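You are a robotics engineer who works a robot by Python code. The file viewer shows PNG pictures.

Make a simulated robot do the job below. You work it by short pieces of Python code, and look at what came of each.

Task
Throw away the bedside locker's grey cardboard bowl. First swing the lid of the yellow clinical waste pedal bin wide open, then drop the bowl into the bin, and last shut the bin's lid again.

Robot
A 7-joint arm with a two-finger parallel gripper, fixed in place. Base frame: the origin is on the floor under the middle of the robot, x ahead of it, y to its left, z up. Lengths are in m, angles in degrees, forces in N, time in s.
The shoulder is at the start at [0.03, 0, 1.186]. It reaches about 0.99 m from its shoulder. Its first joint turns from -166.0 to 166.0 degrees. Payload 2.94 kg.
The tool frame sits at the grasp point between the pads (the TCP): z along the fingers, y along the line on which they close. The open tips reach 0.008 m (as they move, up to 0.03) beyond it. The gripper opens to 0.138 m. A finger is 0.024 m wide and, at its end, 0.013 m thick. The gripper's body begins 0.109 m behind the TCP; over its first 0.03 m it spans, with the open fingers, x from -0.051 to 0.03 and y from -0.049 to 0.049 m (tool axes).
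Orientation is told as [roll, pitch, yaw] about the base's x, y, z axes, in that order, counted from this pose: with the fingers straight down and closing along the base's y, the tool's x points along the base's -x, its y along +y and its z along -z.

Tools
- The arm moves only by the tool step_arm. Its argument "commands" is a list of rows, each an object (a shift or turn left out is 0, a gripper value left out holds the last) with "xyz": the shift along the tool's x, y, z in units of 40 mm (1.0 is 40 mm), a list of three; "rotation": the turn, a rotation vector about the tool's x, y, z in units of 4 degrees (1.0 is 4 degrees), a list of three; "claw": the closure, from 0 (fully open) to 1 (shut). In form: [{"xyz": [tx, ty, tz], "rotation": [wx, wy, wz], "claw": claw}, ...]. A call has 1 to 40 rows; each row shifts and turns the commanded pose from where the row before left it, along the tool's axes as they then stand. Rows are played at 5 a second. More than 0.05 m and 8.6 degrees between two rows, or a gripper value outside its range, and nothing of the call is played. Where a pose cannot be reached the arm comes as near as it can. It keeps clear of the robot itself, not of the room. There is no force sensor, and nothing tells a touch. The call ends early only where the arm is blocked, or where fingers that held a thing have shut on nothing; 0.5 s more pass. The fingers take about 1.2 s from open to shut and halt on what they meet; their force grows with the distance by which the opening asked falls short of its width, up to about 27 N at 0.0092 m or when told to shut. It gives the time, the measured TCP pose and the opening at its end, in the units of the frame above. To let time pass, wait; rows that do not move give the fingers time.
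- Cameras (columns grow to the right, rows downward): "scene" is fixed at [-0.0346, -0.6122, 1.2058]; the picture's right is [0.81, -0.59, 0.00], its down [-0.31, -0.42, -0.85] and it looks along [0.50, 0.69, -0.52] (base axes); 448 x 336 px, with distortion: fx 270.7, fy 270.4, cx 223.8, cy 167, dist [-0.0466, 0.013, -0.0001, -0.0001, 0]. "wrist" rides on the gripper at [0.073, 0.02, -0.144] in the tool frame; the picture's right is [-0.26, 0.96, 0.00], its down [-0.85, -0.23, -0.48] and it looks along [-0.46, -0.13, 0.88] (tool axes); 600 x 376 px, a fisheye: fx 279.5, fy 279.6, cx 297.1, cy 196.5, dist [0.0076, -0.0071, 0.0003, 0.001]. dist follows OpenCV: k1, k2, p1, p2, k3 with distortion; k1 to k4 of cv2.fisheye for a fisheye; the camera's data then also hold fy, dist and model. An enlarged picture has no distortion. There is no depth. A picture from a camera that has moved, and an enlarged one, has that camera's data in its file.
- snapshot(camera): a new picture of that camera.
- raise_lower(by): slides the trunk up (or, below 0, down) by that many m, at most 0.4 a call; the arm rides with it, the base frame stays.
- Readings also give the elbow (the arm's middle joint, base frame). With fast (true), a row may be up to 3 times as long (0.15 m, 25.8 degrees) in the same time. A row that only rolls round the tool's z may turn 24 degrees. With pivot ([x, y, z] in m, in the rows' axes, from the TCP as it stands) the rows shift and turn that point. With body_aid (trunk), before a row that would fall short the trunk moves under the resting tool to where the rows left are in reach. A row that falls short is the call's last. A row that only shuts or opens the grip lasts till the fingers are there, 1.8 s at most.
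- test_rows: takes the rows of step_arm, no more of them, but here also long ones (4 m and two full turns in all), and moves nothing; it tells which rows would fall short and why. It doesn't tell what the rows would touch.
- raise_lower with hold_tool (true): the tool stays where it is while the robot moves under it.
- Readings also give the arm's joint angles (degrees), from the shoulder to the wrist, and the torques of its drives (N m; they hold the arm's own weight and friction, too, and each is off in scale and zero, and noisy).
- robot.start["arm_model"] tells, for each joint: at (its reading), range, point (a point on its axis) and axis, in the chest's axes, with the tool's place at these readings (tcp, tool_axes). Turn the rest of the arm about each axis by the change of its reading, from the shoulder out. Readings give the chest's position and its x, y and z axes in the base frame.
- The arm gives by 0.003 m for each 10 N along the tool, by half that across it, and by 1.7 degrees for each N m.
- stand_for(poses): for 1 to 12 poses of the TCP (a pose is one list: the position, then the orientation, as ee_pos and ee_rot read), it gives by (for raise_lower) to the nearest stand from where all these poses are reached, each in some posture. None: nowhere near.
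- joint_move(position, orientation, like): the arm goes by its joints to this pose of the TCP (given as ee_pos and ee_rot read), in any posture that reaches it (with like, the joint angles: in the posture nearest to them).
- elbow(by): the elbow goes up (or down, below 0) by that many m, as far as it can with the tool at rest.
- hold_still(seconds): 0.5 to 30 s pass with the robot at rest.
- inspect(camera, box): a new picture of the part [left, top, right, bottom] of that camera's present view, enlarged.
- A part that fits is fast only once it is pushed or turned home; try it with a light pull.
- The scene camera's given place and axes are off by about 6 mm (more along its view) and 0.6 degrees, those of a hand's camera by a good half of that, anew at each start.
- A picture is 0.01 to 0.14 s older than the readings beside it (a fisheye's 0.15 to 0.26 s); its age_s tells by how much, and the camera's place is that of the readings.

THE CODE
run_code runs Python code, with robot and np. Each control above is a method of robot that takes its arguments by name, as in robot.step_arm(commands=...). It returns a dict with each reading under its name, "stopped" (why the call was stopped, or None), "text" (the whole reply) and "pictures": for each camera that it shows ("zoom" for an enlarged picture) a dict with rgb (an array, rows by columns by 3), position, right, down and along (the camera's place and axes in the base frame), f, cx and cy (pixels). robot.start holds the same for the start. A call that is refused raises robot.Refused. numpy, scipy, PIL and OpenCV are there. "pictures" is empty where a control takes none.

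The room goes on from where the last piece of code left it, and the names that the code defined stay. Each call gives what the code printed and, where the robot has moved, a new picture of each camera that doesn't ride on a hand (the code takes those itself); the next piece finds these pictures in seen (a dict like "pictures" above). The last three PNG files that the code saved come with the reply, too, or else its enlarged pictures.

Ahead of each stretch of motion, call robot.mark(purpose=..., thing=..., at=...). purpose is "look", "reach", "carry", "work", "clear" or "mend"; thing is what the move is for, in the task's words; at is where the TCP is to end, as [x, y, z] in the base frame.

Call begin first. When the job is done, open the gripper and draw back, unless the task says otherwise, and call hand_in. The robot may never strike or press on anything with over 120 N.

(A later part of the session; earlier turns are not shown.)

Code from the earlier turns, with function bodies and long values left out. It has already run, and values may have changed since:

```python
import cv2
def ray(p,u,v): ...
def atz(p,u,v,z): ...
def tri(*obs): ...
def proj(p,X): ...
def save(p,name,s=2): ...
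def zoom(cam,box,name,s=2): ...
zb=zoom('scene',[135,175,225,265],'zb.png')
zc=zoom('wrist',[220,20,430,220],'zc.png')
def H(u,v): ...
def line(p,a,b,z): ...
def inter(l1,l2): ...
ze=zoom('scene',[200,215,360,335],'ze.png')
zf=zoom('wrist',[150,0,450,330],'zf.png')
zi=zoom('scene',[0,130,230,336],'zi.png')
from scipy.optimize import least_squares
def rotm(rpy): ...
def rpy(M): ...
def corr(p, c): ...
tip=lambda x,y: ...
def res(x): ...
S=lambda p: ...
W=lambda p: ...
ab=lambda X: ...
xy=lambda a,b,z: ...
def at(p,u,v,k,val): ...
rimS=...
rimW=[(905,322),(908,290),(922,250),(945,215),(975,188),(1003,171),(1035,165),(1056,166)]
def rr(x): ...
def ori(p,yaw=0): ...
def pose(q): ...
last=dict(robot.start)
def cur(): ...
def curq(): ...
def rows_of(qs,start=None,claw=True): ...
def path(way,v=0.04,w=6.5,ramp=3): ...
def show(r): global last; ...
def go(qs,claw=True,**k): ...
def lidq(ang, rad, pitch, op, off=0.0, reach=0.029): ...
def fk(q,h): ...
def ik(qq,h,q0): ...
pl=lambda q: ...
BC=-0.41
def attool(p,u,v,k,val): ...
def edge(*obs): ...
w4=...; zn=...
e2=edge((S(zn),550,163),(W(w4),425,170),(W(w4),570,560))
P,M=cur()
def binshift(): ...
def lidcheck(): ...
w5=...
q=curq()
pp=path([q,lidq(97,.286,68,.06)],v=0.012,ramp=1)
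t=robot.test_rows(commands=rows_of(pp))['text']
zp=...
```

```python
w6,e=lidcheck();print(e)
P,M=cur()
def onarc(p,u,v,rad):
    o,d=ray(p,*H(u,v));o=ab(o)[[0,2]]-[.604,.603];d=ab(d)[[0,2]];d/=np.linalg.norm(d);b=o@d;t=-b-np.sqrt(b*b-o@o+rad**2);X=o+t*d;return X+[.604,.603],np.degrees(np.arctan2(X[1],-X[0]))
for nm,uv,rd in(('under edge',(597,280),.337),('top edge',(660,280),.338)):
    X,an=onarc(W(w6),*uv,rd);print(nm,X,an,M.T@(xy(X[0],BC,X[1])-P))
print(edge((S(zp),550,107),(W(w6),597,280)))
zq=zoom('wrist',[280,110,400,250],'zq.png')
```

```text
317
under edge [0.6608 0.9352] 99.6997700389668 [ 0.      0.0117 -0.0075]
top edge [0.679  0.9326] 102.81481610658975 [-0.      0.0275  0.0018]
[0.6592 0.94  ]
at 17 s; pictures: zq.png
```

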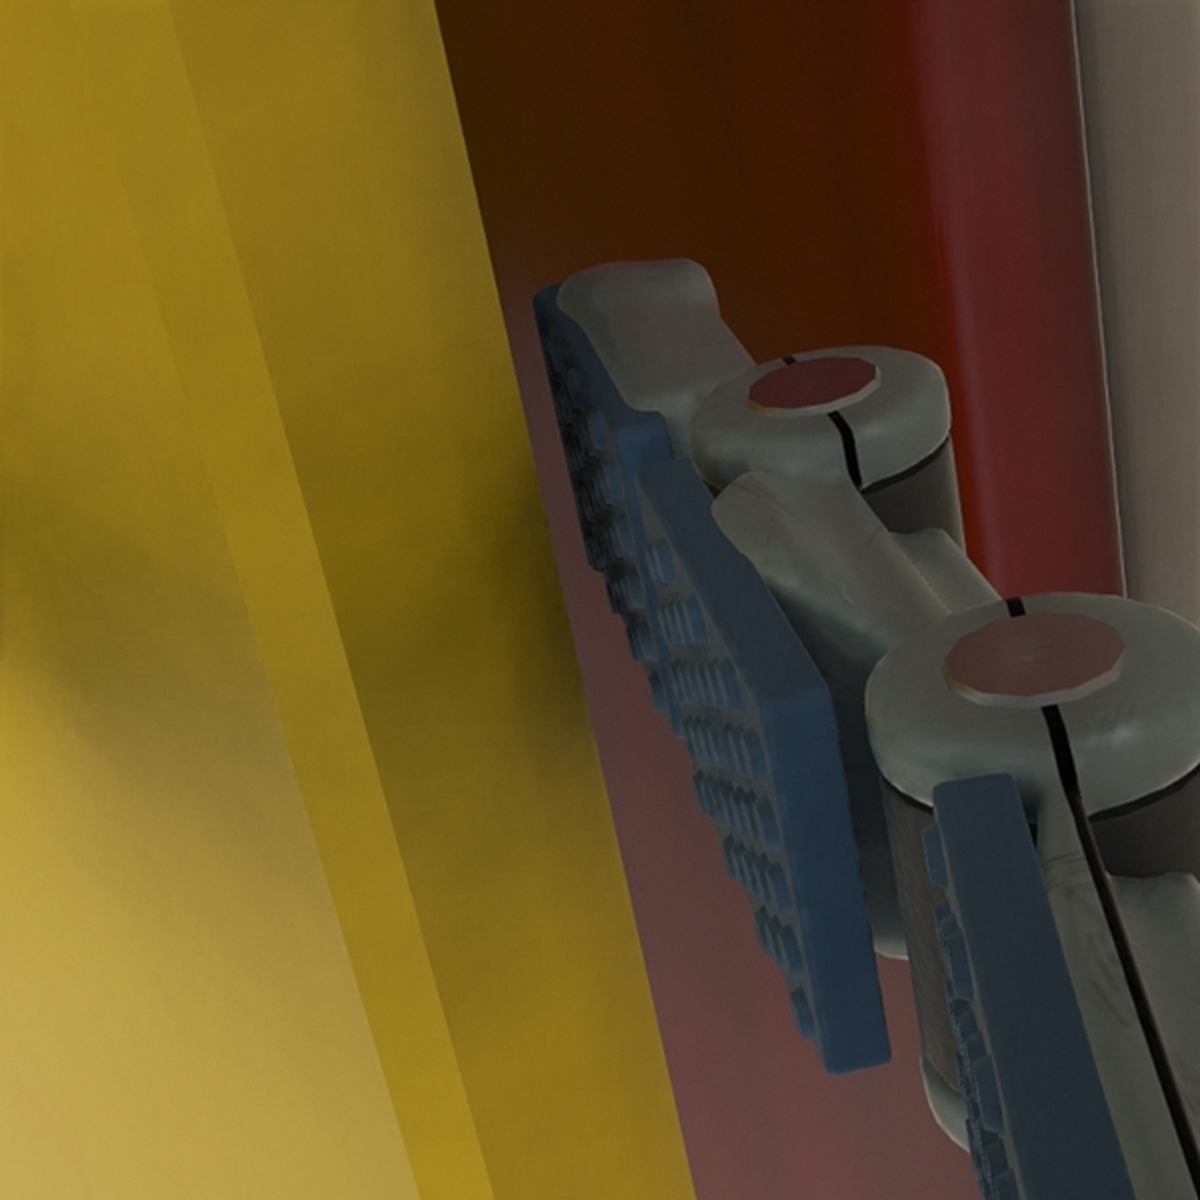

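```python
zr=zoom('scene',[80,170,240,336],'zr.png')
for yaw in (0,-20,-40):
  for p in (50,62):
    c=np.array([.6685,-.062]); d=np.array([np.cos(np.radians(yaw)),np.sin(np.radians(yaw))]); g=c-.082*d
    q=[g[0],g[1],.172,p,yaw,.04]
    print(yaw,p,robot.stand_for(poses=[pl(q)])['text'],[robot.stand_for(poses=[pl(q),pl([g[0]-.22,g[1]+db,z,p,yaw,.04])])['text'] for db,z in ((0,.22),(.05,.22),(.1,.22),(0,.4),(.05,.4),(.1,.4))])
```

```text
0 50 by: -0.2 ['by: None', 'by: None', 'by: None', 'by: None', 'by: None', 'by: None']
0 62 by: -0.2 ['by: None', 'by: None', 'by: None', 'by: None', 'by: None', 'by: None']
-20 50 by: -0.2 ['by: None', 'by: None', 'by: None', 'by: None', 'by: None', 'by: -0.2']
-20 62 by: -0.2 ['by: None', 'by: None', 'by: None', 'by: None', 'by: None', 'by: -0.2']
-40 50 by: -0.2 ['by: None', 'by: None', 'by: -0.2', 'by: -0.2', 'by: -0.2', 'by: -0.2']
-40 62 by: -0.2 ['by: None', 'by: None', 'by: -0.2', 'by: -0.2', 'by: -0.2', 'by: -0.2']
at 17 s; pictures: scene, zr.png
```

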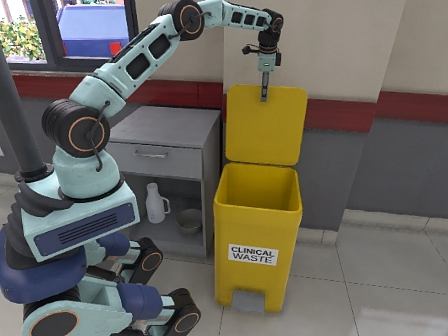

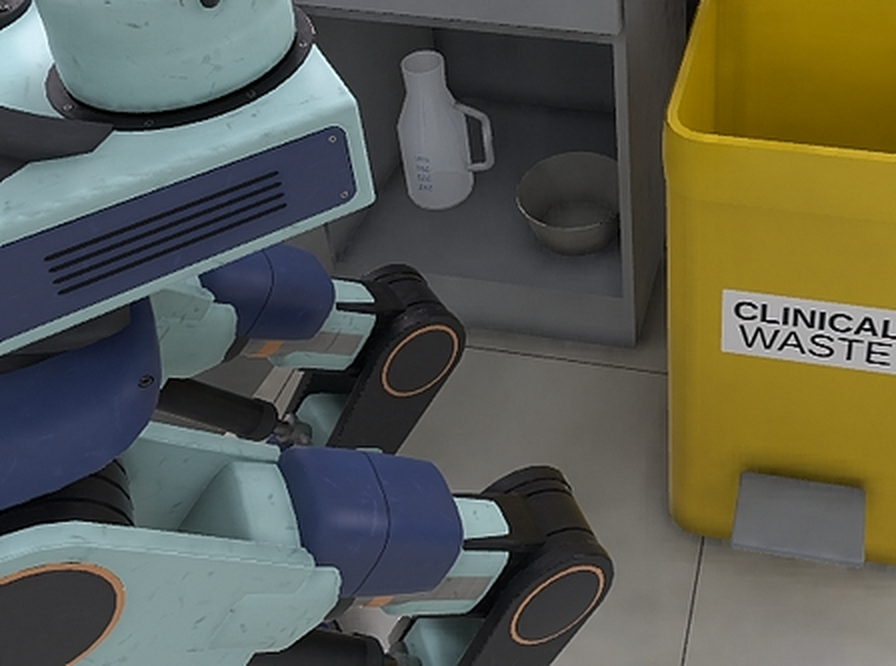

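```python
for z in (.38,.40,.42,.44,.46,.48):
    print(z,atz(S(zr),*H(558,605),z),atz(S(zr),*H(420,360),z),atz(S(zr),*H(612,575),z))
print(atz(W(w6),*H(78,103),.02),atz(W(w6),*H(36,232),.02))
import time
t0_=time.time()
for yaw,p in((-30,55),(-45,55)):
  for z in (.22,.4,.6):
    print(yaw,p,z,[(a,[robot.stand_for(poses=[pl([.596,-.02,.172,55,-30,.04]),pl([a,b,z,p,yaw,.04])])['text'][4:] for b in(-.02,.03,.08)]) for a in (.42,.38,.34)])
print(time.time()-t0_)
```

```text
0.38 [ 0.1555 -0.1841  0.38  ] [0.1626 0.0976 0.38  ] [ 0.2019 -0.1885  0.38  ]
0.4 [ 0.151  -0.1945  0.4   ] [0.1579 0.0804 0.4   ] [ 0.1963 -0.1988  0.4   ]
0.42 [ 0.1464 -0.2049  0.42  ] [0.1532 0.0632 0.42  ] [ 0.1906 -0.2091  0.42  ]
0.44 [ 0.1419 -0.2153  0.44  ] [0.1485 0.046  0.44  ] [ 0.1849 -0.2194  0.44  ]
0.46 [ 0.1374 -0.2257  0.46  ] [0.1438 0.0288 0.46  ] [ 0.1793 -0.2297  0.46  ]
0.48 [ 0.1328 -0.2361  0.48  ] [0.1391 0.0116 0.48  ] [ 0.1736 -0.24    0.48  ]
[0.0369 0.14   0.02  ] [ 0.034  -0.1129  0.02  ]
-30 55 0.22 [(0.42, ['None', 'None', '-0.2']), (0.38, ['None', 'None', 'None']), (0.34, ['None', 'None', 'None'])]
-30 55 0.4 [(0.42, ['-0.2', '-0.2', '-0.2']), (0.38, ['None', '-0.2', '-0.2']), (0.34, ['None', 'None', '-0.2'])]
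-30 55 0.6 [(0.42, ['-0.2', '-0.2', '-0.2']), (0.38, ['None', 'None', '-0.1']), (0.34, ['None', 'None', 'None'])]
-45 55 0.22 [(0.42, ['-0.2', '-0.2', '-0.2']), (0.38, ['None', 'None', '-0.2']), (0.34, ['None', 'None', 'None'])]
-45 55 0.4 [(0.42, ['-0.2', '-0.2', '-0.2']), (0.38, ['-0.2', '-0.2', '-0.2']), (0.34, ['None', '-0.2', '-0.2'])]
-45 55 0.6 [(0.42, ['-0.2', '-0.2', '-0.2']), (0.38, ['-0.2', '-0.2', '-0.2']), (0.34, ['None', '-0.1', '-0.2'])]
9.331238985061646
at 17 s; pictures: scene
```

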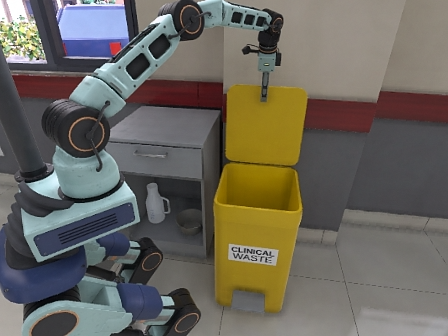

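```python
X,e=tri((S(zi),*H(558,85)),(W(zf),*H(1118,20)));print('handle R',ab(X),e,'handle L',at(S(zi),463,76,0,ab(X)[0]))
q=curq();q[5]=.06
c1=[0.655,BC,0.99,60,0,.085]
pp=path([q,[0.672,BC,0.935,64,0,.08],c1],v=0.016,ramp=2)
t=robot.test_rows(commands=rows_of(pp))['text'];print(t)
if t.startswith('every'):
    robot.mark(purpose='clear',thing='lid of the yellow clinical waste pedal bin',at=[float(v) for v in pose(c1)[0]])
    go(pp)
    w7=robot.snapshot(camera='wrist')['pictures']['wrist']; save(w7,'w7.png'); zs=zoom('scene',[185,60,335,230],'zs.png')
```

```text
handle R [ 0.5003 -0.0171  0.661 ] [0.0, 0.0] handle L [0.5003 0.1189 0.6621]
every row is in reach
stopped None t 18.6 q [ 0.656  -0.4084  0.9898 60.1998 -0.3     0.0847] 
 joints [-10.0, 45.5, -6.4, 48.4, 25.3, 64.1, 45.0] 
 torq [-0.8, -26.6, -0.67, -11.38, 0.4, -0.77, -0.11] elbow [ 0.2472 -0.1851  1.2144] chest [-0.0001, -0.0009, 0.9868]
at 19 s; pictures: scene, w7.png, zs.png
```

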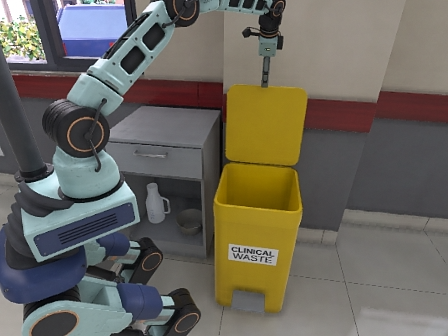

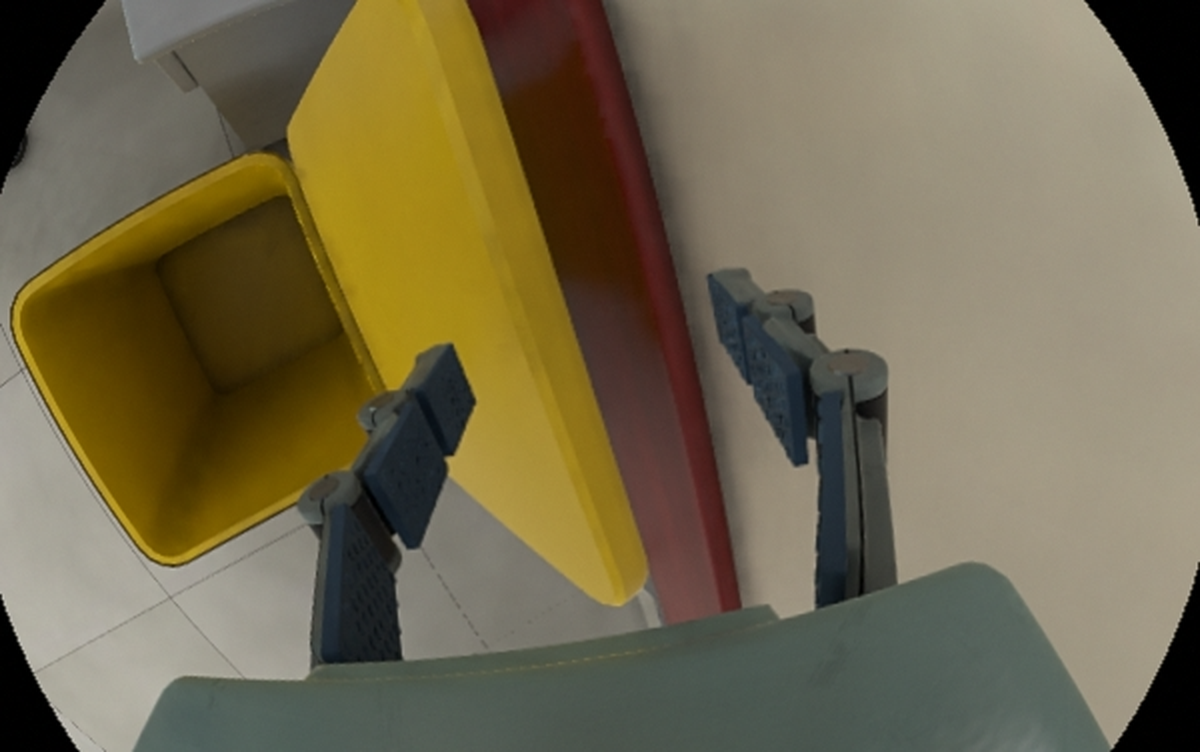

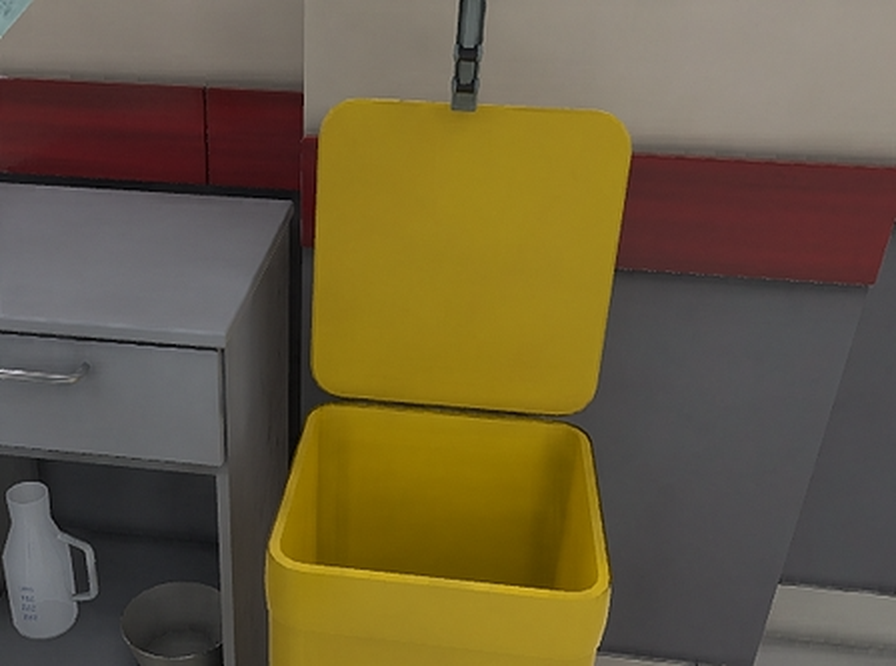

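```python
BOW=np.array([.6685,-.062]); GY=-25; GP=59
def fromc(ca,cb,z,p,yaw,op,rad=.081):
    return np.array([ca-rad*np.cos(np.radians(yaw)),cb-rad*np.sin(np.radians(yaw)),z,p,yaw,op])
def back(q,d):
    q=np.array(q,float);q[:3]-=d*ab(pose(q)[1][:,2]);return q
G=fromc(*BOW,.170,GP,GY,.05); PG=back(G,.075); print(G,PG)
boxes=dict(drawer=([.528,-.175,.52],[.96,.275,.71]),handle=([.493,-.025,.653],[.53,.127,.669]),side=([.545,-.175,0],[.96,-.158,.52]),shelf=([.545,-.175,0],[.96,.275,.1025]),door=([.07,.258,.09],[.96,.29,.54]),binl=([.285,-.27,0],[.606,-.259,.6]),binf=([.285,-.584,0],[.3,-.259,.6]),lid=([.604,-.584,.6],[.69,-.259,.945]),jug=([.665,.075,.1],[.77,.22,.335]))
def bd(X,k):
    lo,hi=map(np.array,boxes[k]);return np.linalg.norm(np.maximum(0,np.maximum(lo-X,X-hi)),axis=-1)
def spheres(j,h,op):
    P,M,pts=fk(j,h);s=[(pts[3],.075,'elbow')]
    s+=[(pts[3]+(pts[5]-pts[3])*t,.055 if t<.6 else .047,'fore') for t in np.linspace(0,1,12)]+[(pts[4],.05,'fore4')]
    s+=[(P+M@np.array([0,0,z]),.055,'body') for z in(-.13,-.17,-.21)]+[(P+M@np.array([.078,.021,-.155]),.028,'cam')]
    s+=[(P+M@np.array([0,sg*(op/2+.008),z]),.016,'fing') for sg in(1,-1) for z in(.018,-.01,-.04)]
    return s
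def sim(qs,h,j,every=3):
    hs=np.broadcast_to(h,len(qs))
    for i,q in enumerate(qs):
        j,e=ik(q,hs[i],j); c=min((bd(ab(X),k)-r_,k,n) for X,r_,n in spheres(j,hs[i],q[5]) for k in boxes)
        if i%every==0 or i==len(qs)-1 or c[0]<.025: print(i,q.round(3),j.round(),round(e,2),round(c[0],3),c[1:])
    return j
A1=[.445,0,.50,58,-38,.05]
p1=path([curq(),[.55,-.32,.97,60,-8,.075],[.425,-.09,.82,58,-33,.055],[.41,-.02,.65,58,-40,.05],A1],v=.045)
print(len(p1),robot.test_rows(commands=rows_of(p1))['text'])
j=sim(p1,.987,np.array(last['joint angles']))
A2=np.array(A1)-[0,0,.18,0,0,0]
j=sim(path([A2,PG,G]),.807,j,1)
out=[G,G+[-.012,.004,.035,0,0,0],fromc(.55,-.045,.215,GP,-35,0),fromc(.43,-.06,.26,GP,-55,0),fromc(.405,-.115,.45,GP,-62,0),fromc(.40,-.13,.66,GP,-62,0),fromc(.41,-.19,.745,GP,-58,0),fromc(.44,-.38,.745,GP+3,-50,0),fromc(.447,-.42,.66,GP+6,-48,0)]
j=sim(path(out),.807,j,2)
```

```text
[  0.5951  -0.0278   0.17    59.     -25.       0.05  ] [  0.5601  -0.0114   0.2343  59.     -25.       0.05  ]
20 would fall short: row 11, 12, 13, 14, 15, 16, 17, 18, 19, 20 (row 11: joint 7 at its end (1 is at the shoulder); short by 0.03 m and 2.0 degrees; another posture of the arm reaches the last pose; with body_aid the robot looks for a place from which the rows are in reach)
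0 [ 0.644 -0.4    0.989 60.197 -0.957  0.084] [-11.  42.  -7.  55.  25.  61.  44.] 0.0 -0.012 ('lid', 'fing')
1 [ 0.62  -0.383  0.987 60.176 -2.345  0.082] [-11.  35.  -7.  67.  25.  56.  44.] 0.0 0.001 ('lid', 'fing')
3 [ 0.555 -0.326  0.972 60.02  -7.407  0.076] [-15.  20.  -7.  93.  25.  43.  46.] 0.0 0.018 ('lid', 'fing')
4 [  0.529  -0.293   0.96   59.854 -10.687   0.072] [-19.  14.  -8. 103.  23.  36.  52.] 0.0 0.02 ('lid', 'fing')
6 [  0.486  -0.224   0.928  59.208 -18.081   0.066] [-28.   5.  -9. 121.  12.  23.  72.] 0.0 0.063 ('lid', 'fing')
9 [  0.437  -0.125   0.858  58.173 -29.261   0.058] [-48.   3.  -9. 140. -55.  14. 164.] 0.0 0.142 ('drawer', 'fing')
12 [  0.415  -0.052   0.752  58.    -37.195   0.052] [-108.   35.  -56.  144.  -27.   -6.  172.] 0.0 0.077 ('drawer', 'fing')
15 [  0.411  -0.015   0.626  58.    -39.982   0.05 ] [-104.   58.  -39.  137.   -4.  -16.  172.] 0.0 0.044 ('handle', 'fing')
18 [  0.44   -0.      0.514  58.    -38.463   0.05 ] [-99.  77. -32. 122.   4. -19. 172.] 0.0 0.027 ('handle', 'cam')
19 [  0.445  -0.      0.5    58.    -38.      0.05 ] [-99.  79. -31. 119.   4. -19. 172.] 0.0 0.024 ('handle', 'cam')
0 [  0.456  -0.      0.315  58.127 -36.348   0.05 ] [-97.  80. -31. 118.   2. -20. 171.] 0.0 0.071 ('drawer', 'cam')
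1 [  0.478  -0.001   0.304  58.371 -33.179   0.05 ] [-95.  81. -32. 114.  -0. -20. 170.] 0.0 0.067 ('drawer', 'cam')
2 [  0.509  -0.003   0.284  58.69  -29.025   0.05 ] [-90.  84. -32. 108.  -4. -21. 168.] 0.0 0.072 ('drawer', 'cam')
3 [  0.537  -0.007   0.26   58.917 -26.079   0.05 ] [-86.  88. -31. 101.  -7. -20. 166.] 0.0 0.065 ('drawer', 'body')
4 [  0.561  -0.012   0.233  59.    -25.      0.05 ] [-83.  92. -31.  93.  -9. -18. 166.] 0.0 0.061 ('drawer', 'fore')
5 [  0.581  -0.019   0.203  59.    -25.      0.05 ] [-80.  96. -31.  84.  -9. -15. 166.] 0.0 0.052 ('shelf', 'fing')
6 [  0.591  -0.025   0.181  59.    -25.      0.05 ] [-77. 100. -31.  78.  -9. -13. 166.] 0.0 0.03 ('shelf', 'fing')
7 [  0.595  -0.028   0.17   59.    -25.      0.05 ] [-76. 102. -31.  75.  -9. -12. 166.] 0.0 0.019 ('shelf', 'fing')
0 [  0.593  -0.027   0.183  59.    -25.      0.05 ] [-77. 100. -31.  78. -10. -13. 166.] 0.0 0.032 ('shelf', 'fing')
2 [  0.546  -0.012   0.21   59.    -27.736   0.03 ] [-85.  95. -31.  91.  -5. -17. 168.] 0.0 0.065 ('shelf', 'fing')
4 [  0.471   0.002   0.218  59.    -36.934   0.   ] [-95.  94. -29. 101.   7. -17. 172.] 0.0 0.058 ('door', 'fore')
6 [  0.406   0.006   0.24   59.    -49.49    0.   ] [-100.   89.  -26.  110.   21.  -13.  172.] 0.0 0.051 ('door', 'fore')
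8 [  0.376  -0.002   0.301  59.    -58.141   0.   ] [-101.   79.  -26.  120.   26.   -9.  172.] 0.0 0.077 ('door', 'fore')
10 [  0.37   -0.026   0.374  59.    -60.951   0.   ] [-100.   68.  -30.  130.   23.   -8.  170.] 0.0 0.092 ('drawer', 'cam')
12 [  0.367  -0.043   0.45   59.    -62.      0.   ] [-102.   55.  -37.  137.   19.   -4.  166.] 0.0 0.077 ('handle', 'cam')
14 [  0.364  -0.049   0.527  59.    -62.      0.   ] [-111.   44.  -50.  142.   15.    5.  163.] 0.0 0.061 ('handle', 'cam')
16 [  0.362  -0.053   0.604  59.    -62.      0.   ] [-126.   35.  -70.  143.    8.   17.  161.] 0.0 0.092 ('handle', 'cam')
18 [  0.362  -0.064   0.68   59.    -61.731   0.   ] [-143.   30.  -94.  140.    2.   30.  158.] 0.0 0.118 ('handle', 'fing')
20 [  0.366  -0.109   0.741  59.    -58.711   0.   ] [-154.   26. -115.  138.   -2.   35.  145.] 0.0 0.139 ('drawer', 'fing')
22 [  0.373  -0.185   0.745  59.47  -55.156   0.   ] [-149.   17. -123.  136.   -8.   29.  135.] 0.0 0.128 ('binl', 'fing')
24 [  0.382  -0.262   0.745  60.632 -52.214   0.   ] [-143.    6. -127.  131.  -16.   26.  127.] 0.0 0.109 ('binl', 'fing')
26 [  0.39   -0.334   0.733  62.769 -49.249   0.   ] [-142.   -7. -131.  123.  -25.   28.  123.] 0.0 0.114 ('binl', 'fing')
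28 [  0.392  -0.357   0.673  64.619 -48.161   0.   ] [-150.  -17. -141.  123.  -40.   23.  133.] 0.0 0.086 ('binl', 'fing')
29 [  0.393  -0.36    0.66   65.    -48.      0.   ] [-152.  -19. -143.  123.  -42.   22.  134.] 0.0 0.083 ('binl', 'fing')
at 19 s; pictures: scene
```

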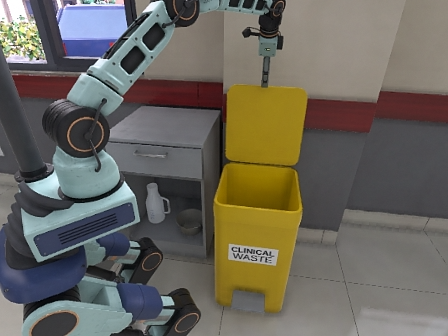

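```python
boxes['lid']=([.64,-.584,.6],[.69,-.259,.942])
up=np.array([0,0,.18,0,0,0])
for y1,y2 in ((-4,-8),(-8,-14),(-12,-17)):
    p1=path([curq(),[.55,-.32,.97,60,y1/2,.075],[.44,-.13,.86,58,y1,.06],[.42,-.06,.75,58,y2,.055],[.41,-.025,.63,58,-28,.05],[.435,0,.50,58,-34,.05]],v=.045)
    print(y1,y2,len(p1),robot.test_rows(commands=rows_of(list(p1)+[PG+up,G+up]+[o+up for o in out[1:6]]))['text'])
    j=sim(p1,.987,np.array(last['joint angles']))
```

```text
-4 -8 20 would fall short: row 12, 13, 14, 15, 17, 18, 19, 20, 25, 26, 27 (row 12: joint 4 at its end (1 is at the shoulder); short by 0.022 m and 1.0 degrees; another posture of the arm reaches the last pose; with body_aid the robot looks for a place from which the rows are in reach)
0 [ 0.644 -0.4    0.989 60.197 -0.493  0.084] [-10.  42.  -6.  55.  25.  61.  44.] 0.0 0.015 ('lid', 'fing')
3 [ 0.554 -0.324  0.971 60.014 -1.939  0.075] [-12.  21.  -5.  92.  27.  45.  39.] 0.0 0.037 ('lid', 'fing')
6 [ 0.482 -0.22   0.926 58.894 -2.907  0.067] [-16.   6.  -2. 121.  31.  29.  38.] 0.0 0.103 ('lid', 'fing')
9 [ 0.437 -0.12   0.85  58.    -4.244  0.059] [-19.   3.   8. 141.  57.   8.  22.] 0.0 0.137 ('drawer', 'fing')
12 [ 0.418 -0.054  0.735 58.    -9.452  0.054] [-77.  27. -36. 147. 157.  23. -53.] 0.92 0.053 ('drawer', 'fing')
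15 [  0.41   -0.025   0.629  58.    -28.057   0.05 ] [-104.   62.  -43.  142.  164.   30.   -8.] 0.0 0.041 ('handle', 'fing')
18 [  0.431  -0.002   0.514  58.    -33.907   0.05 ] [-109.   84.  -39.  125.  164.   26.   16.] 0.0 0.044 ('handle', 'cam')
19 [  0.435   0.      0.5    58.    -34.      0.05 ] [-109.   86.  -39.  122.  164.   25.   18.] 0.0 0.041 ('handle', 'cam')
-8 -14 20 would fall short: row 12, 13, 14, 15 (row 12: joint 4 at its end (1 is at the shoulder); short by 0.007 m and 0.0 degrees; another posture of the arm reaches the last pose; with body_aid the robot looks for a place from which the rows are in reach)
0 [ 0.644 -0.4    0.989 60.197 -0.715  0.084] [-11.  42.  -6.  55.  25.  61.  44.] 0.0 0.015 ('lid', 'fing')
3 [ 0.556 -0.327  0.972 60.023 -3.78   0.076] [-13.  21.  -6.  92.  26.  45.  42.] 0.0 0.035 ('lid', 'fing')
6 [ 0.486 -0.227  0.929 58.982 -5.803  0.067] [-18.   6.  -3. 120.  28.  28.  43.] 0.0 0.097 ('lid', 'fing')
9 [ 0.439 -0.128  0.858 58.    -8.071  0.06 ] [-24.   2.   4. 140.  39.   8.  43.] 0.0 0.142 ('drawer', 'fing')
12 [  0.42   -0.06    0.75   58.    -14.008   0.055] [-17.  22.  29. 147.  43. -24.  56.] 0.66 0.061 ('drawer', 'fing')
15 [  0.41   -0.024   0.625  58.    -28.319   0.05 ] [-29.  53.  29. 141.  45. -55.  73.] 0.0 0.043 ('handle', 'fing')
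18 [  0.431  -0.002   0.514  58.    -33.791   0.05 ] [-35.  74.  26. 125.  44. -60.  77.] 0.0 0.044 ('handle', 'cam')
19 [  0.435   0.      0.5    58.    -34.      0.05 ] [-36.  76.  25. 122.  44. -60.  77.] 0.0 0.041 ('handle', 'cam')
-12 -17 20 would fall short: row 13, 14, 15 (row 13: joint 4 at its end (1 is at the shoulder); short by 0.044 m and 2.0 degrees; another posture of the arm reaches the last pose; with body_aid the robot looks for a place from which the rows are in reach)
0 [ 0.644 -0.4    0.989 60.197 -0.943  0.084] [-11.  42.  -6.  55.  25.  61.  44.] 0.0 0.015 ('lid', 'fing')
3 [ 0.556 -0.327  0.972 60.023 -5.665  0.076] [-14.  21.  -7.  92.  26.  44.  44.] 0.0 0.035 ('lid', 'fing')
6 [ 0.486 -0.227  0.929 58.982 -8.934  0.067] [-20.   6.  -5. 120.  25.  27.  50.] 0.0 0.097 ('lid', 'fing')
9 [  0.439  -0.128   0.858  58.    -12.084   0.06 ] [-31.   2.  -1. 140.  18.   6.  69.] 0.0 0.142 ('drawer', 'fing')
12 [  0.42   -0.06    0.75   58.    -17.006   0.055] [-48.  20.  -2. 147.  28. -19.  79.] 0.5 0.063 ('drawer', 'fing')
15 [  0.41   -0.024   0.625  58.    -28.295   0.05 ] [-54.  47.   5. 141.  37. -41.  94.] 0.0 0.043 ('handle', 'fing')
18 [  0.431  -0.002   0.514  58.    -33.644   0.05 ] [-58.  68.   6. 125.  43. -44.  98.] 0.0 0.045 ('handle', 'cam')
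19 [  0.435   0.      0.5    58.    -34.      0.05 ] [-58.  70.   6. 122.  43. -44.  98.] 0.0 0.041 ('handle', 'cam')
at 19 s; pictures: scene
```

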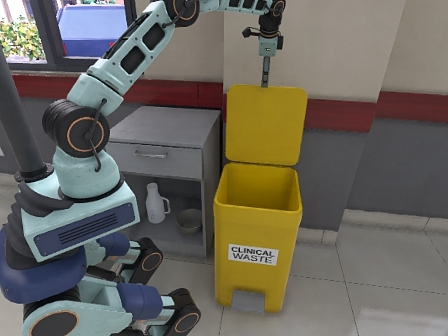

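```python
GP=63;GY=-25
G=fromc(*BOW,.170,GP,GY,.05); PG=back(G,.075)
out=[G,G+[-.012,.004,.035,0,0,0],fromc(.55,-.045,.215,GP,-35,0),fromc(.45,-.06,.24,GP,-50,0),fromc(.415,-.085,.28,GP+2,-58,0)]
cands={}
for y1,y2,pm in ((-10,-10,70),(-14,-12,70),(-16,-15,70),(-14,-10,74)):
    p1=path([curq(),[.55,-.32,.97,63,y1/2,.075],[.445,-.15,.86,pm-2,y1,.06],[.425,-.085,.75,pm,y2,.055],[.415,-.045,.63,pm-2,y2-6,.05],[.435,-.01,.50,63,-30,.05]],v=.045)
    cands[y1,y2,pm]=p1
    print(y1,y2,pm,len(p1),robot.test_rows(commands=rows_of(list(p1)+[PG+up,G+up]+[o+up for o in out[1:]]))['text'])
    j=sim(p1,.987,np.array(last['joint angles']))
    if y1==-14 and pm==70:
        print('in');j=sim(path([p1[-1]-up,PG,G]),.807,j,2);print('out');j=sim(path(out),.807,j,3)
        print('up');j=sim(path([out[-1]+[0,0,.29,0,0,0],fromc(.40,-.13,.66,65,-58,0),fromc(.41,-.19,.735,65,-53,0),fromc(.44,-.38,.735,66,-43,0),fromc(.447,-.42,.66,69,-43,0)]),1.097,j,1)
```

```text
-10 -10 70 19 every row is in reach
0 [ 0.644 -0.4    0.989 60.477 -0.84   0.084] [-11.  42.  -7.  55.  25.  61.  45.] 0.0 0.016 ('lid', 'fing')
3 [ 0.553 -0.324  0.971 62.885 -4.849  0.075] [-15.  22.  -8.  90.  23.  47.  46.] 0.0 0.035 ('lid', 'fing')
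6 [ 0.481 -0.222  0.92  65.876 -8.588  0.066] [-24.   9.  -7. 116.  16.  34.  59.] 0.0 0.102 ('lid', 'fing')
9 [  0.438  -0.13    0.834  68.703 -10.      0.058] [-34.   8.  -5. 133.  10.  18.  75.] 0.0 0.115 ('drawer', 'fing')
12 [  0.421  -0.071   0.714  69.734 -10.811   0.053] [-40.  25.  -1. 140.  13.  -5.  82.] 0.0 0.053 ('drawer', 'fing')
15 [  0.418  -0.032   0.585  66.691 -19.743   0.05 ] [-47.  51.   3. 135.  23. -30.  91.] 0.0 0.049 ('handle', 'fing')
18 [  0.435  -0.01    0.5    63.    -30.      0.05 ] [-54.  68.   4. 123.  35. -38.  96.] 0.0 0.036 ('handle', 'cam')
-14 -12 70 19 every row is in reach
0 [ 0.644 -0.4    0.989 60.477 -1.073  0.084] [-11.  42.  -7.  55.  25.  61.  45.] 0.0 0.016 ('lid', 'fing')
3 [ 0.553 -0.324  0.971 62.885 -6.787  0.075] [-17.  21.  -9.  90.  22.  46.  49.] 0.0 0.035 ('lid', 'fing')
6 [  0.481  -0.222   0.92   65.876 -12.03    0.066] [-26.   8.  -9. 116.  14.  33.  65.] 0.0 0.102 ('lid', 'fing')
9 [  0.438  -0.13    0.834  68.703 -13.631   0.058] [-37.   8.  -7. 133.   5.  18.  84.] 0.0 0.115 ('drawer', 'fing')
12 [  0.421  -0.071   0.714  69.734 -12.837   0.053] [-44.  25.  -5. 140.   9.  -5.  89.] 0.0 0.053 ('drawer', 'fing')
15 [  0.418  -0.032   0.585  66.691 -21.367   0.05 ] [-52.  51.  -1. 135.  20. -29.  98.] 0.0 0.05 ('handle', 'fing')
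18 [  0.435  -0.01    0.5    63.    -30.      0.05 ] [-58.  68.   0. 123.  33. -35. 102.] 0.0 0.036 ('handle', 'cam')
in
0 [  0.447  -0.01    0.316  63.    -29.404   0.05 ] [-58.  68.  -1. 121.  33. -34. 101.] 0.0 0.076 ('drawer', 'cam')
2 [  0.506  -0.011   0.289  63.    -26.684   0.05 ] [-58.  73.  -3. 109.  32. -26.  97.] 0.0 0.058 ('handle', 'fore')
4 [  0.563  -0.013   0.238  63.    -25.001   0.05 ] [-59.  82.  -7.  92.  34. -18.  95.] 0.0 0.024 ('handle', 'fore')
5 [  0.583  -0.019   0.205  63.    -25.      0.05 ] [-59.  88.  -9.  83.  36. -15.  94.] 0.0 0.018 ('handle', 'fore4')
6 [  0.592  -0.025   0.182  63.    -25.      0.05 ] [-59.  93. -10.  77.  37. -13.  94.] 0.0 0.016 ('handle', 'fore4')
7 [  0.595  -0.028   0.17   63.    -25.      0.05 ] [-59.  95. -11.  74.  37. -12.  94.] 0.0 0.017 ('handle', 'fore4')
out
0 [  0.593  -0.027   0.182  63.    -25.      0.05 ] [-59.  93. -10.  76.  37. -12.  94.] 0.0 0.015 ('handle', 'fore4')
1 [  0.584  -0.024   0.204  63.    -25.      0.05 ] [-58.  88.  -9.  82.  35. -15.  94.] 0.0 0.016 ('handle', 'fore4')
3 [  0.515  -0.003   0.212  63.    -31.139   0.01 ] [-62.  85.  -5.  95.  40. -23.  99.] 0.0 0.042 ('handle', 'fore4')
6 [  0.412   0.002   0.233  63.    -46.935   0.   ] [-65.  82.   0. 110.  51. -33. 109.] 0.0 0.078 ('handle', 'fore4')
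9 [  0.372  -0.016   0.28   65.    -58.      0.   ] [-62.  74.   2. 120.  55. -33. 113.] 0.0 0.105 ('handle', 'fore4')
up
0 [  0.369  -0.021   0.582  65.    -58.      0.   ] [-61.  72.   2. 122.  54. -33. 114.] 0.0 0.075 ('handle', 'cam')
1 [  0.364  -0.03    0.604  65.    -58.      0.   ] [-60.  68.   2. 126.  53. -33. 114.] 0.0 0.094 ('handle', 'cam')
2 [  0.358  -0.048   0.638  65.    -58.      0.   ] [-58.  63.   1. 131.  51. -33. 114.] 0.0 0.119 ('handle', 'fing')
3 [  0.357  -0.067   0.67   65.    -57.877   0.   ] [-56.  57.  -0. 135.  49. -31. 113.] 0.0 0.123 ('handle', 'fing')
4 [  0.358  -0.087   0.702  65.    -56.454   0.   ] [-54.  51.  -3. 139.  46. -29. 110.] 0.0 0.132 ('handle', 'fing')
5 [  0.36   -0.112   0.731  65.    -54.047   0.   ] [-51.  45.  -5. 142.  41. -27. 107.] 0.0 0.143 ('drawer', 'fing')
6 [  0.363  -0.149   0.735  65.019 -51.487   0.   ] [-43.  44.  -6. 142.  31. -27. 105.] 0.0 0.14 ('drawer', 'fing')
7 [  0.366  -0.187   0.735  65.103 -49.161   0.   ] [-35.  44.  -6. 141.  22. -27. 103.] 0.0 0.12 ('binl', 'fing')
8 [  0.37   -0.224   0.735  65.236 -46.993   0.   ] [-28.  44.  -6. 138.  14. -25. 102.] 0.0 0.104 ('binl', 'fing')
9 [  0.373  -0.262   0.735  65.426 -45.045   0.   ] [-20.  44.  -6. 135.   7. -23. 100.] 0.0 0.099 ('binl', 'fing')
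10 [  0.378  -0.3     0.735  65.704 -43.494   0.   ] [-14.  45.  -5. 130.   1. -19.  98.] 0.0 0.103 ('binl', 'fing')
11 [  0.382  -0.336   0.729  66.345 -43.      0.   ] [ -8.  47.  -3. 125.  -4. -15.  98.] 0.0 0.112 ('binl', 'fing')
12 [  0.385  -0.353   0.696  67.641 -43.      0.   ] [ -5.  52.  -3. 119.  -5. -14.  97.] 0.0 0.097 ('binl', 'fing')
13 [  0.387  -0.361   0.672  68.537 -43.      0.   ] [ -4.  56.  -2. 116.  -6. -14.  97.] 0.0 0.085 ('binf', 'fing')
14 [  0.388  -0.365   0.66   69.    -43.      0.   ] [ -4.  58.  -2. 114.  -6. -13.  97.] 0.0 0.08 ('binf', 'fing')
-16 -15 70 19 every row is in reach
0 [ 0.644 -0.4    0.989 60.477 -1.189  0.084] [-11.  42.  -7.  55.  25.  61.  45.] 0.0 0.016 ('lid', 'fing')
3 [ 0.553 -0.324  0.971 62.885 -7.756  0.075] [-17.  21.  -9.  91.  22.  46.  50.] 0.0 0.035 ('lid', 'fing')
6 [  0.481  -0.222   0.92   65.876 -13.752   0.066] [-27.   8.  -9. 116.  12.  33.  68.] 0.0 0.102 ('lid', 'fing')
9 [  0.438  -0.13    0.834  68.703 -15.815   0.058] [-39.   8.  -9. 133.   2.  18.  89.] 0.0 0.115 ('drawer', 'fing')
12 [  0.421  -0.071   0.714  69.734 -15.889   0.053] [-49.  26.  -9. 139.   6.  -5.  96.] 0.0 0.054 ('drawer', 'fing')
15 [  0.418  -0.032   0.585  66.691 -23.772   0.05 ] [-57.  51.  -5. 135.  18. -27. 105.] 0.0 0.05 ('handle', 'fing')
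18 [  0.435  -0.01    0.5    63.    -30.      0.05 ] [-63.  68.  -4. 123.  29. -33. 109.] 0.0 0.036 ('handle', 'cam')
-14 -10 74 20 every row is in reach
0 [ 0.644 -0.4    0.989 60.383 -1.032  0.084] [-11.  42.  -7.  55.  25.  61.  45.] 0.0 0.015 ('lid', 'fing')
3 [ 0.558 -0.329  0.973 62.663 -6.48   0.076] [-16.  22.  -8.  89.  23.  47.  48.] 0.0 0.033 ('lid', 'fing')
6 [  0.488  -0.233   0.928  67.584 -11.551   0.067] [-26.  10.  -9. 112.  13.  37.  64.] 0.0 0.093 ('lid', 'fing')
9 [  0.442  -0.142   0.851  72.284 -13.885   0.059] [-36.   9.  -8. 127.   5.  26.  83.] 0.0 0.127 ('drawer', 'fing')
12 [  0.424  -0.081   0.741  73.983 -10.058   0.055] [-41.  21.  -4. 135.   7.   7.  86.] 0.0 0.054 ('drawer', 'fing')
15 [  0.415  -0.042   0.62   71.688 -16.721   0.05 ] [-48.  43.  -2. 136.  15. -17.  93.] 0.0 0.042 ('handle', 'fing')
18 [  0.432  -0.013   0.512  64.178 -28.321   0.05 ] [-57.  65.   0. 125.  30. -34. 102.] 0.0 0.039 ('handle', 'cam')
19 [  0.435  -0.01    0.5    63.    -30.      0.05 ] [-58.  68.   0. 123.  33. -35. 102.] 0.0 0.036 ('handle', 'cam')
at 19 s; pictures: scene
```

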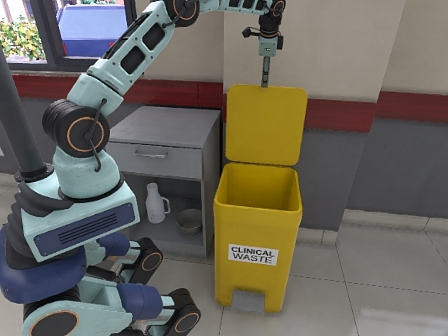

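```python
GP=58;GY=-22
G=fromc(*BOW,.170,GP,GY,.05); PG=back(G,.078)
p1=path([curq(),[.55,-.32,.97,63,-7,.075],[.445,-.15,.86,68,-14,.06],[.425,-.085,.75,70,-13,.055],[.415,-.045,.63,68,-18,.05],[.432,-.012,.49,61,-27,.05]],v=.045)
t=robot.test_rows(commands=rows_of(p1))['text'];print(t)
if t.startswith('every'):
    robot.mark(purpose='reach',thing="bedside locker's grey cardboard bowl",at=[float(v) for v in pose(G)[0]])
    go(p1)
    w8=robot.snapshot(camera='wrist')['pictures']['wrist']; save(w8,'w8.png'); zt=zoom('scene',[70,60,260,260],'zt.png')
    for h in(.88,.86,.84,.82):
        print(h);sim(path([curq()+[0,0,h-.987,0,0,0],PG,G]),h,np.array(last['joint angles']),20)
```

```text
every row is in reach
stopped None t 23.0 q [  0.4321  -0.014    0.4882  60.9    -27.2      0.0502] 
 joints [-57.4, 70.5, 0.6, 123.2, 29.4, -40.7, 102.6] 
 torq [-1.05, -19.41, -1.37, -1.28, 0.09, -0.88, -0.06] elbow [0.3644 0.054  1.0758] chest [-0.0002, -0.0009, 0.987]
0.88
0 [  0.441  -0.014   0.372  60.581 -26.629   0.05 ] [-57.  72.   0. 121.  29. -40. 102.] 0.0 0.075 ('drawer', 'cam')
8 [  0.593  -0.032   0.17   58.    -22.      0.05 ] [-58. 109. -10.  59.  39. -17.  91.] 0.0 0.019 ('shelf', 'fing')
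0.86
0 [  0.442  -0.014   0.354  60.581 -26.628   0.05 ] [-57.  72.   0. 121.  29. -40. 102.] 0.0 0.077 ('drawer', 'cam')
8 [  0.593  -0.032   0.17   58.    -22.      0.05 ] [-58. 105.  -9.  65.  36. -19.  92.] 0.0 0.019 ('shelf', 'fing')
0.84
0 [  0.442  -0.014   0.336  60.582 -26.63    0.05 ] [-57.  72.   0. 121.  29. -40. 102.] 0.0 0.082 ('drawer', 'cam')
8 [  0.593  -0.032   0.17   58.    -22.      0.05 ] [-57. 101.  -8.  70.  34. -20.  93.] 0.0 0.019 ('shelf', 'fing')
0.82
0 [  0.444  -0.014   0.317  60.533 -26.542   0.05 ] [-57.  71.   0. 121.  29. -40. 102.] 0.0 0.089 ('drawer', 'cam')
5 [  0.578  -0.022   0.203  58.    -22.      0.05 ] [-57.  91.  -6.  84.  31. -25.  94.] 0.0 0.025 ('handle', 'fore4')
6 [  0.589  -0.028   0.181  58.    -22.      0.05 ] [-57.  95.  -7.  77.  32. -22.  93.] 0.0 0.024 ('handle', 'fore4')
7 [  0.593  -0.032   0.17   58.    -22.      0.05 ] [-57.  98.  -7.  74.  32. -21.  93.] 0.0 0.019 ('shelf', 'fing')
at 23 s; pictures: scene, w8.png, zt.png
```

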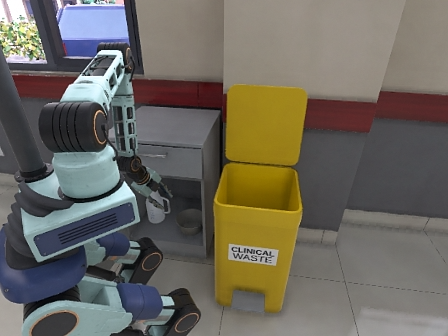

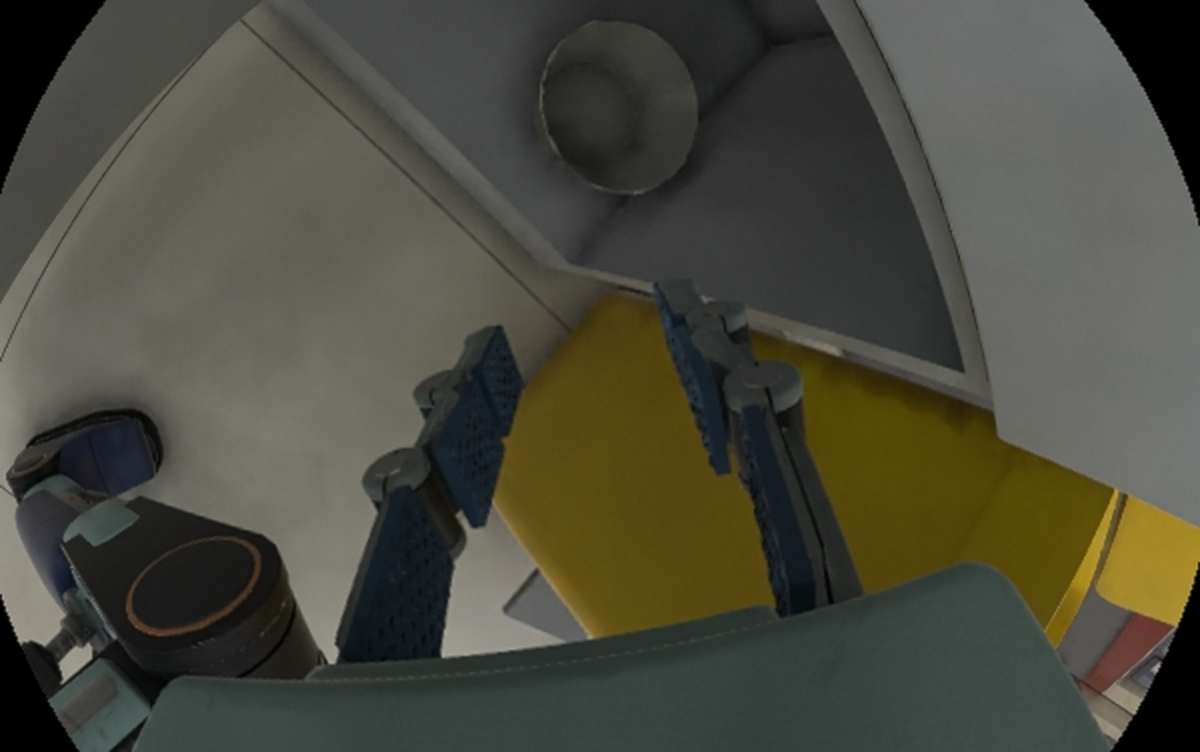

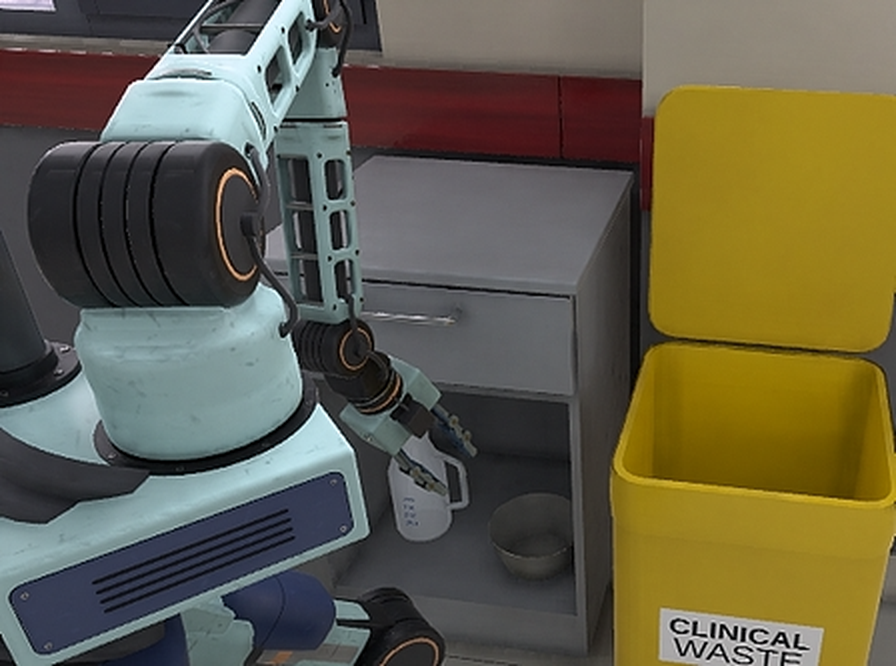

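```python
def dist(p,uv,X):
    o,d=ray(p,*H(*uv));return np.cross(X-o,d)
s=least_squares(lambda x:np.r_[dist(S(zr),(558,605),np.array([x[0],-x[2]-x[3],x[1]])),dist(S(zr),(420,360),np.array([x[0],x[2]-x[3],x[1]])),dist(W(w8),(193,585),np.array([x[0],-x[2]+x[3],x[1]]))],[.15,.4,.13,.05]);print('knee x,z,c,w',s.x,s.fun)
zu=zoom('scene',[0,200,180,336],'zu.png')
zv=zoom('wrist',[255,0,365,110],'zv.png')
print('door bottom',edge.__name__,[at(W(w8),*q,2,.1) for q in((200,50),(100,155),(20,275))],[at(W(w8),*q,1,.26) for q in((200,50),(100,155),(20,275))])
print('door end',[atz(S(zi),*H(272,592),z) for z in(.08,.1,.12)])
```

```text
knee x,z,c,w [0.1407 0.4814 0.054  0.182 ] [-0.0008  0.0071  0.0035  0.1033  0.0015  0.0256  0.0987 -0.0396 -0.0114]
door bottom edge [array([0.459 , 0.2621, 0.1   ]), array([0.3342, 0.2743, 0.1   ]), array([0.2013, 0.2817, 0.1   ])] [array([0.4586, 0.26  , 0.1057]), array([0.3402, 0.26  , 0.1369]), array([0.2237, 0.26  , 0.1539])]
door end [array([-0.1475,  0.2704,  0.08  ]), array([-0.1454,  0.2547,  0.1   ]), array([-0.1434,  0.239 ,  0.12  ])]
at 23 s; pictures: zu.png, zv.png
```

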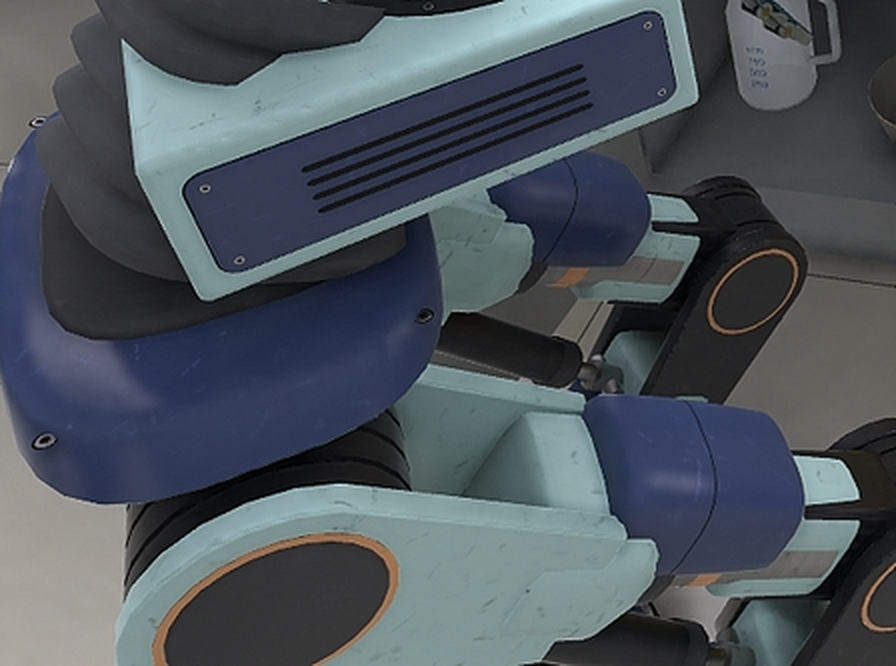

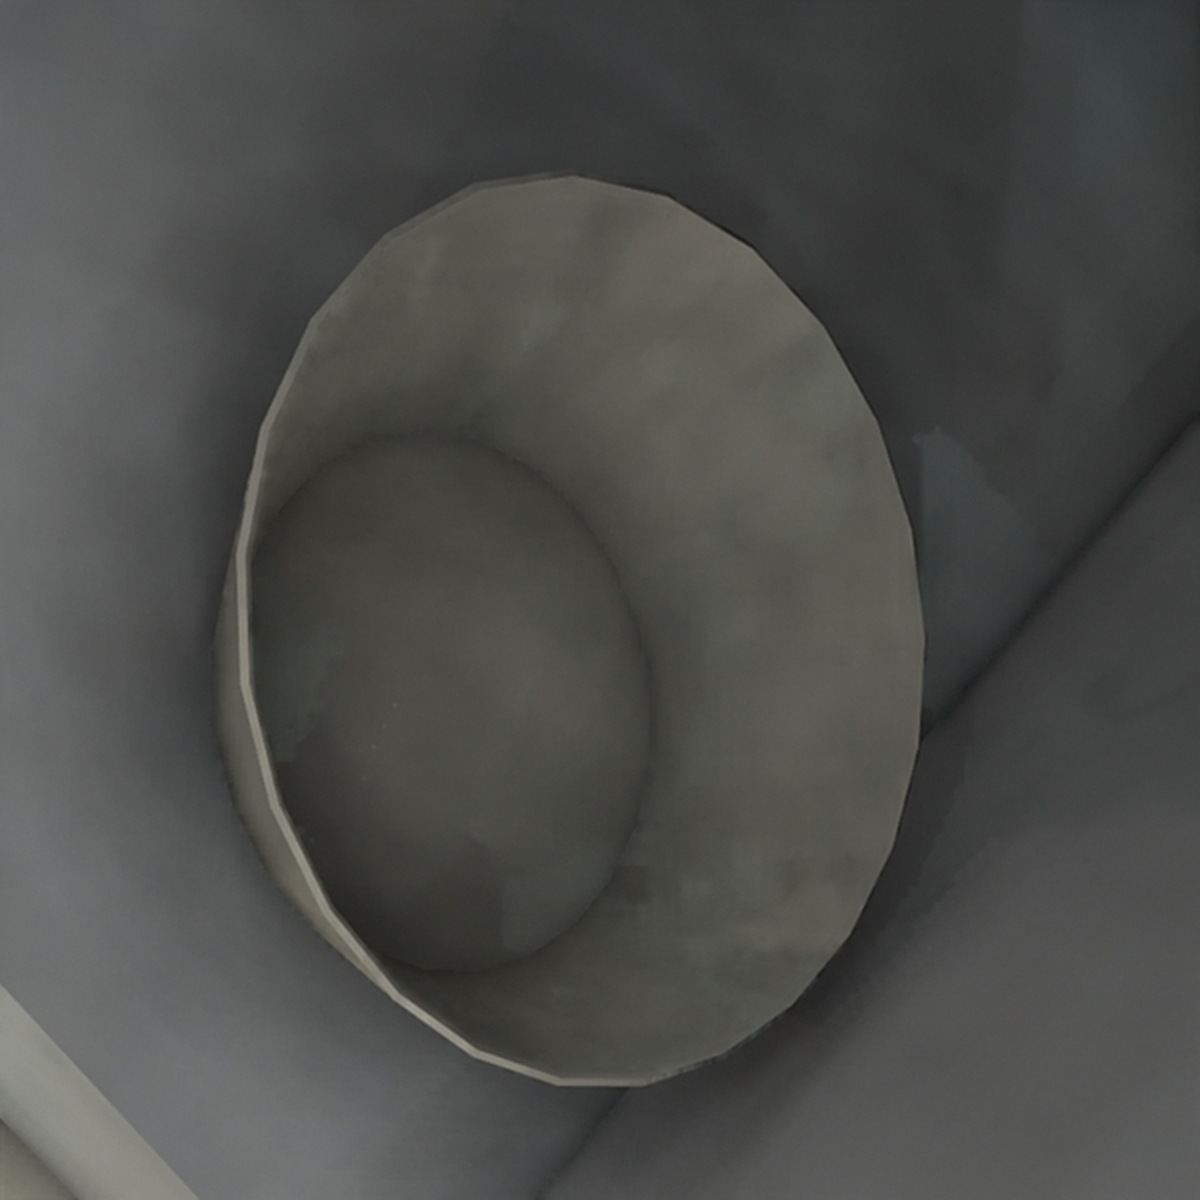

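```python
s=least_squares(lambda x:np.r_[dist(S(zr),(558,605),np.array([x[0],-x[2]-x[3],x[1]])),dist(S(zr),(420,360),np.array([x[0],x[2]-x[3],x[1]])),dist(W(w8),(193,585),np.array([x[0],x[2]+x[3],x[1]]))],[.15,.4,.13,.05]);print('knee x,z,c,w',s.x,s.fun)
# thigh plates: outer plate's top front outer corner and inner plate's top front inner corner
for z in(.5,.52,.54,.56,.58): print(z,atz(S(zu),*H(622,522),z),atz(S(zu),*H(581,394),z))
rimV=[(262,430),(312,318),(383,238),(570,174),(668,195),(824,325),(910,525),(918,750),(850,935),(722,1055),(560,1086),(473,1056),(324,918),(241,685),(238,560)]
def rr(x):
    return [np.linalg.norm(at(p,*q,2,x[2])[:2]-x[:2])-x[3] for p,L in((S(zb),rimS),(W(zc),rimW),(W(zv),rimV)) for q in L]
s=least_squares(rr,[.66,-.07,.17,.08]);print('rim',s.x,s.fun)
print([at(W(zv),*q,2,.105) for q in((420,432),(600,545),(652,715),(580,915),(450,970),(265,530))])
```

```text
knee x,z,c,w [0.1562 0.3915 0.139  0.052 ] [ 0.0008  0.0029  0.0017  0.0005 -0.0027 -0.0022  0.0012 -0.     -0.0004]
0.5 [ 0.0076 -0.1162  0.5   ] [ 0.0141 -0.0184  0.5   ]
0.52 [ 0.0064 -0.1303  0.52  ] [ 0.0128 -0.0352  0.52  ]
0.54 [ 0.0053 -0.1443  0.54  ] [ 0.0115 -0.0521  0.54  ]
0.56 [ 0.0042 -0.1584  0.56  ] [ 0.0102 -0.0689  0.56  ]
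0.58 [ 0.003  -0.1725  0.58  ] [ 0.0089 -0.0857  0.58  ]
rim [ 0.6744 -0.0584  0.1701  0.0851] [-0.0017 -0.0028 -0.0013 -0.0002 -0.0004  0.0009 -0.0027 -0.0015 -0.0026
 -0.0018  0.0003  0.0007  0.0021  0.0031  0.0036  0.0034  0.0024  0.0024
  0.     -0.0013  0.0004  0.0012  0.0014  0.0013  0.0016  0.0013  0.0003
 -0.0005 -0.0015 -0.0025 -0.0018 -0.0019 -0.0011 -0.0005 -0.0003]
[array([ 0.706 , -0.0104,  0.105 ]), array([ 0.7278, -0.0565,  0.105 ]), array([ 0.7145, -0.0924,  0.105 ]), array([ 0.6682, -0.1112,  0.105 ]), array([ 0.6325, -0.0951,  0.105 ]), array([0.6623, 0.0004, 0.105 ])]
at 23 s; pictures: none, as the robot has not moved
```

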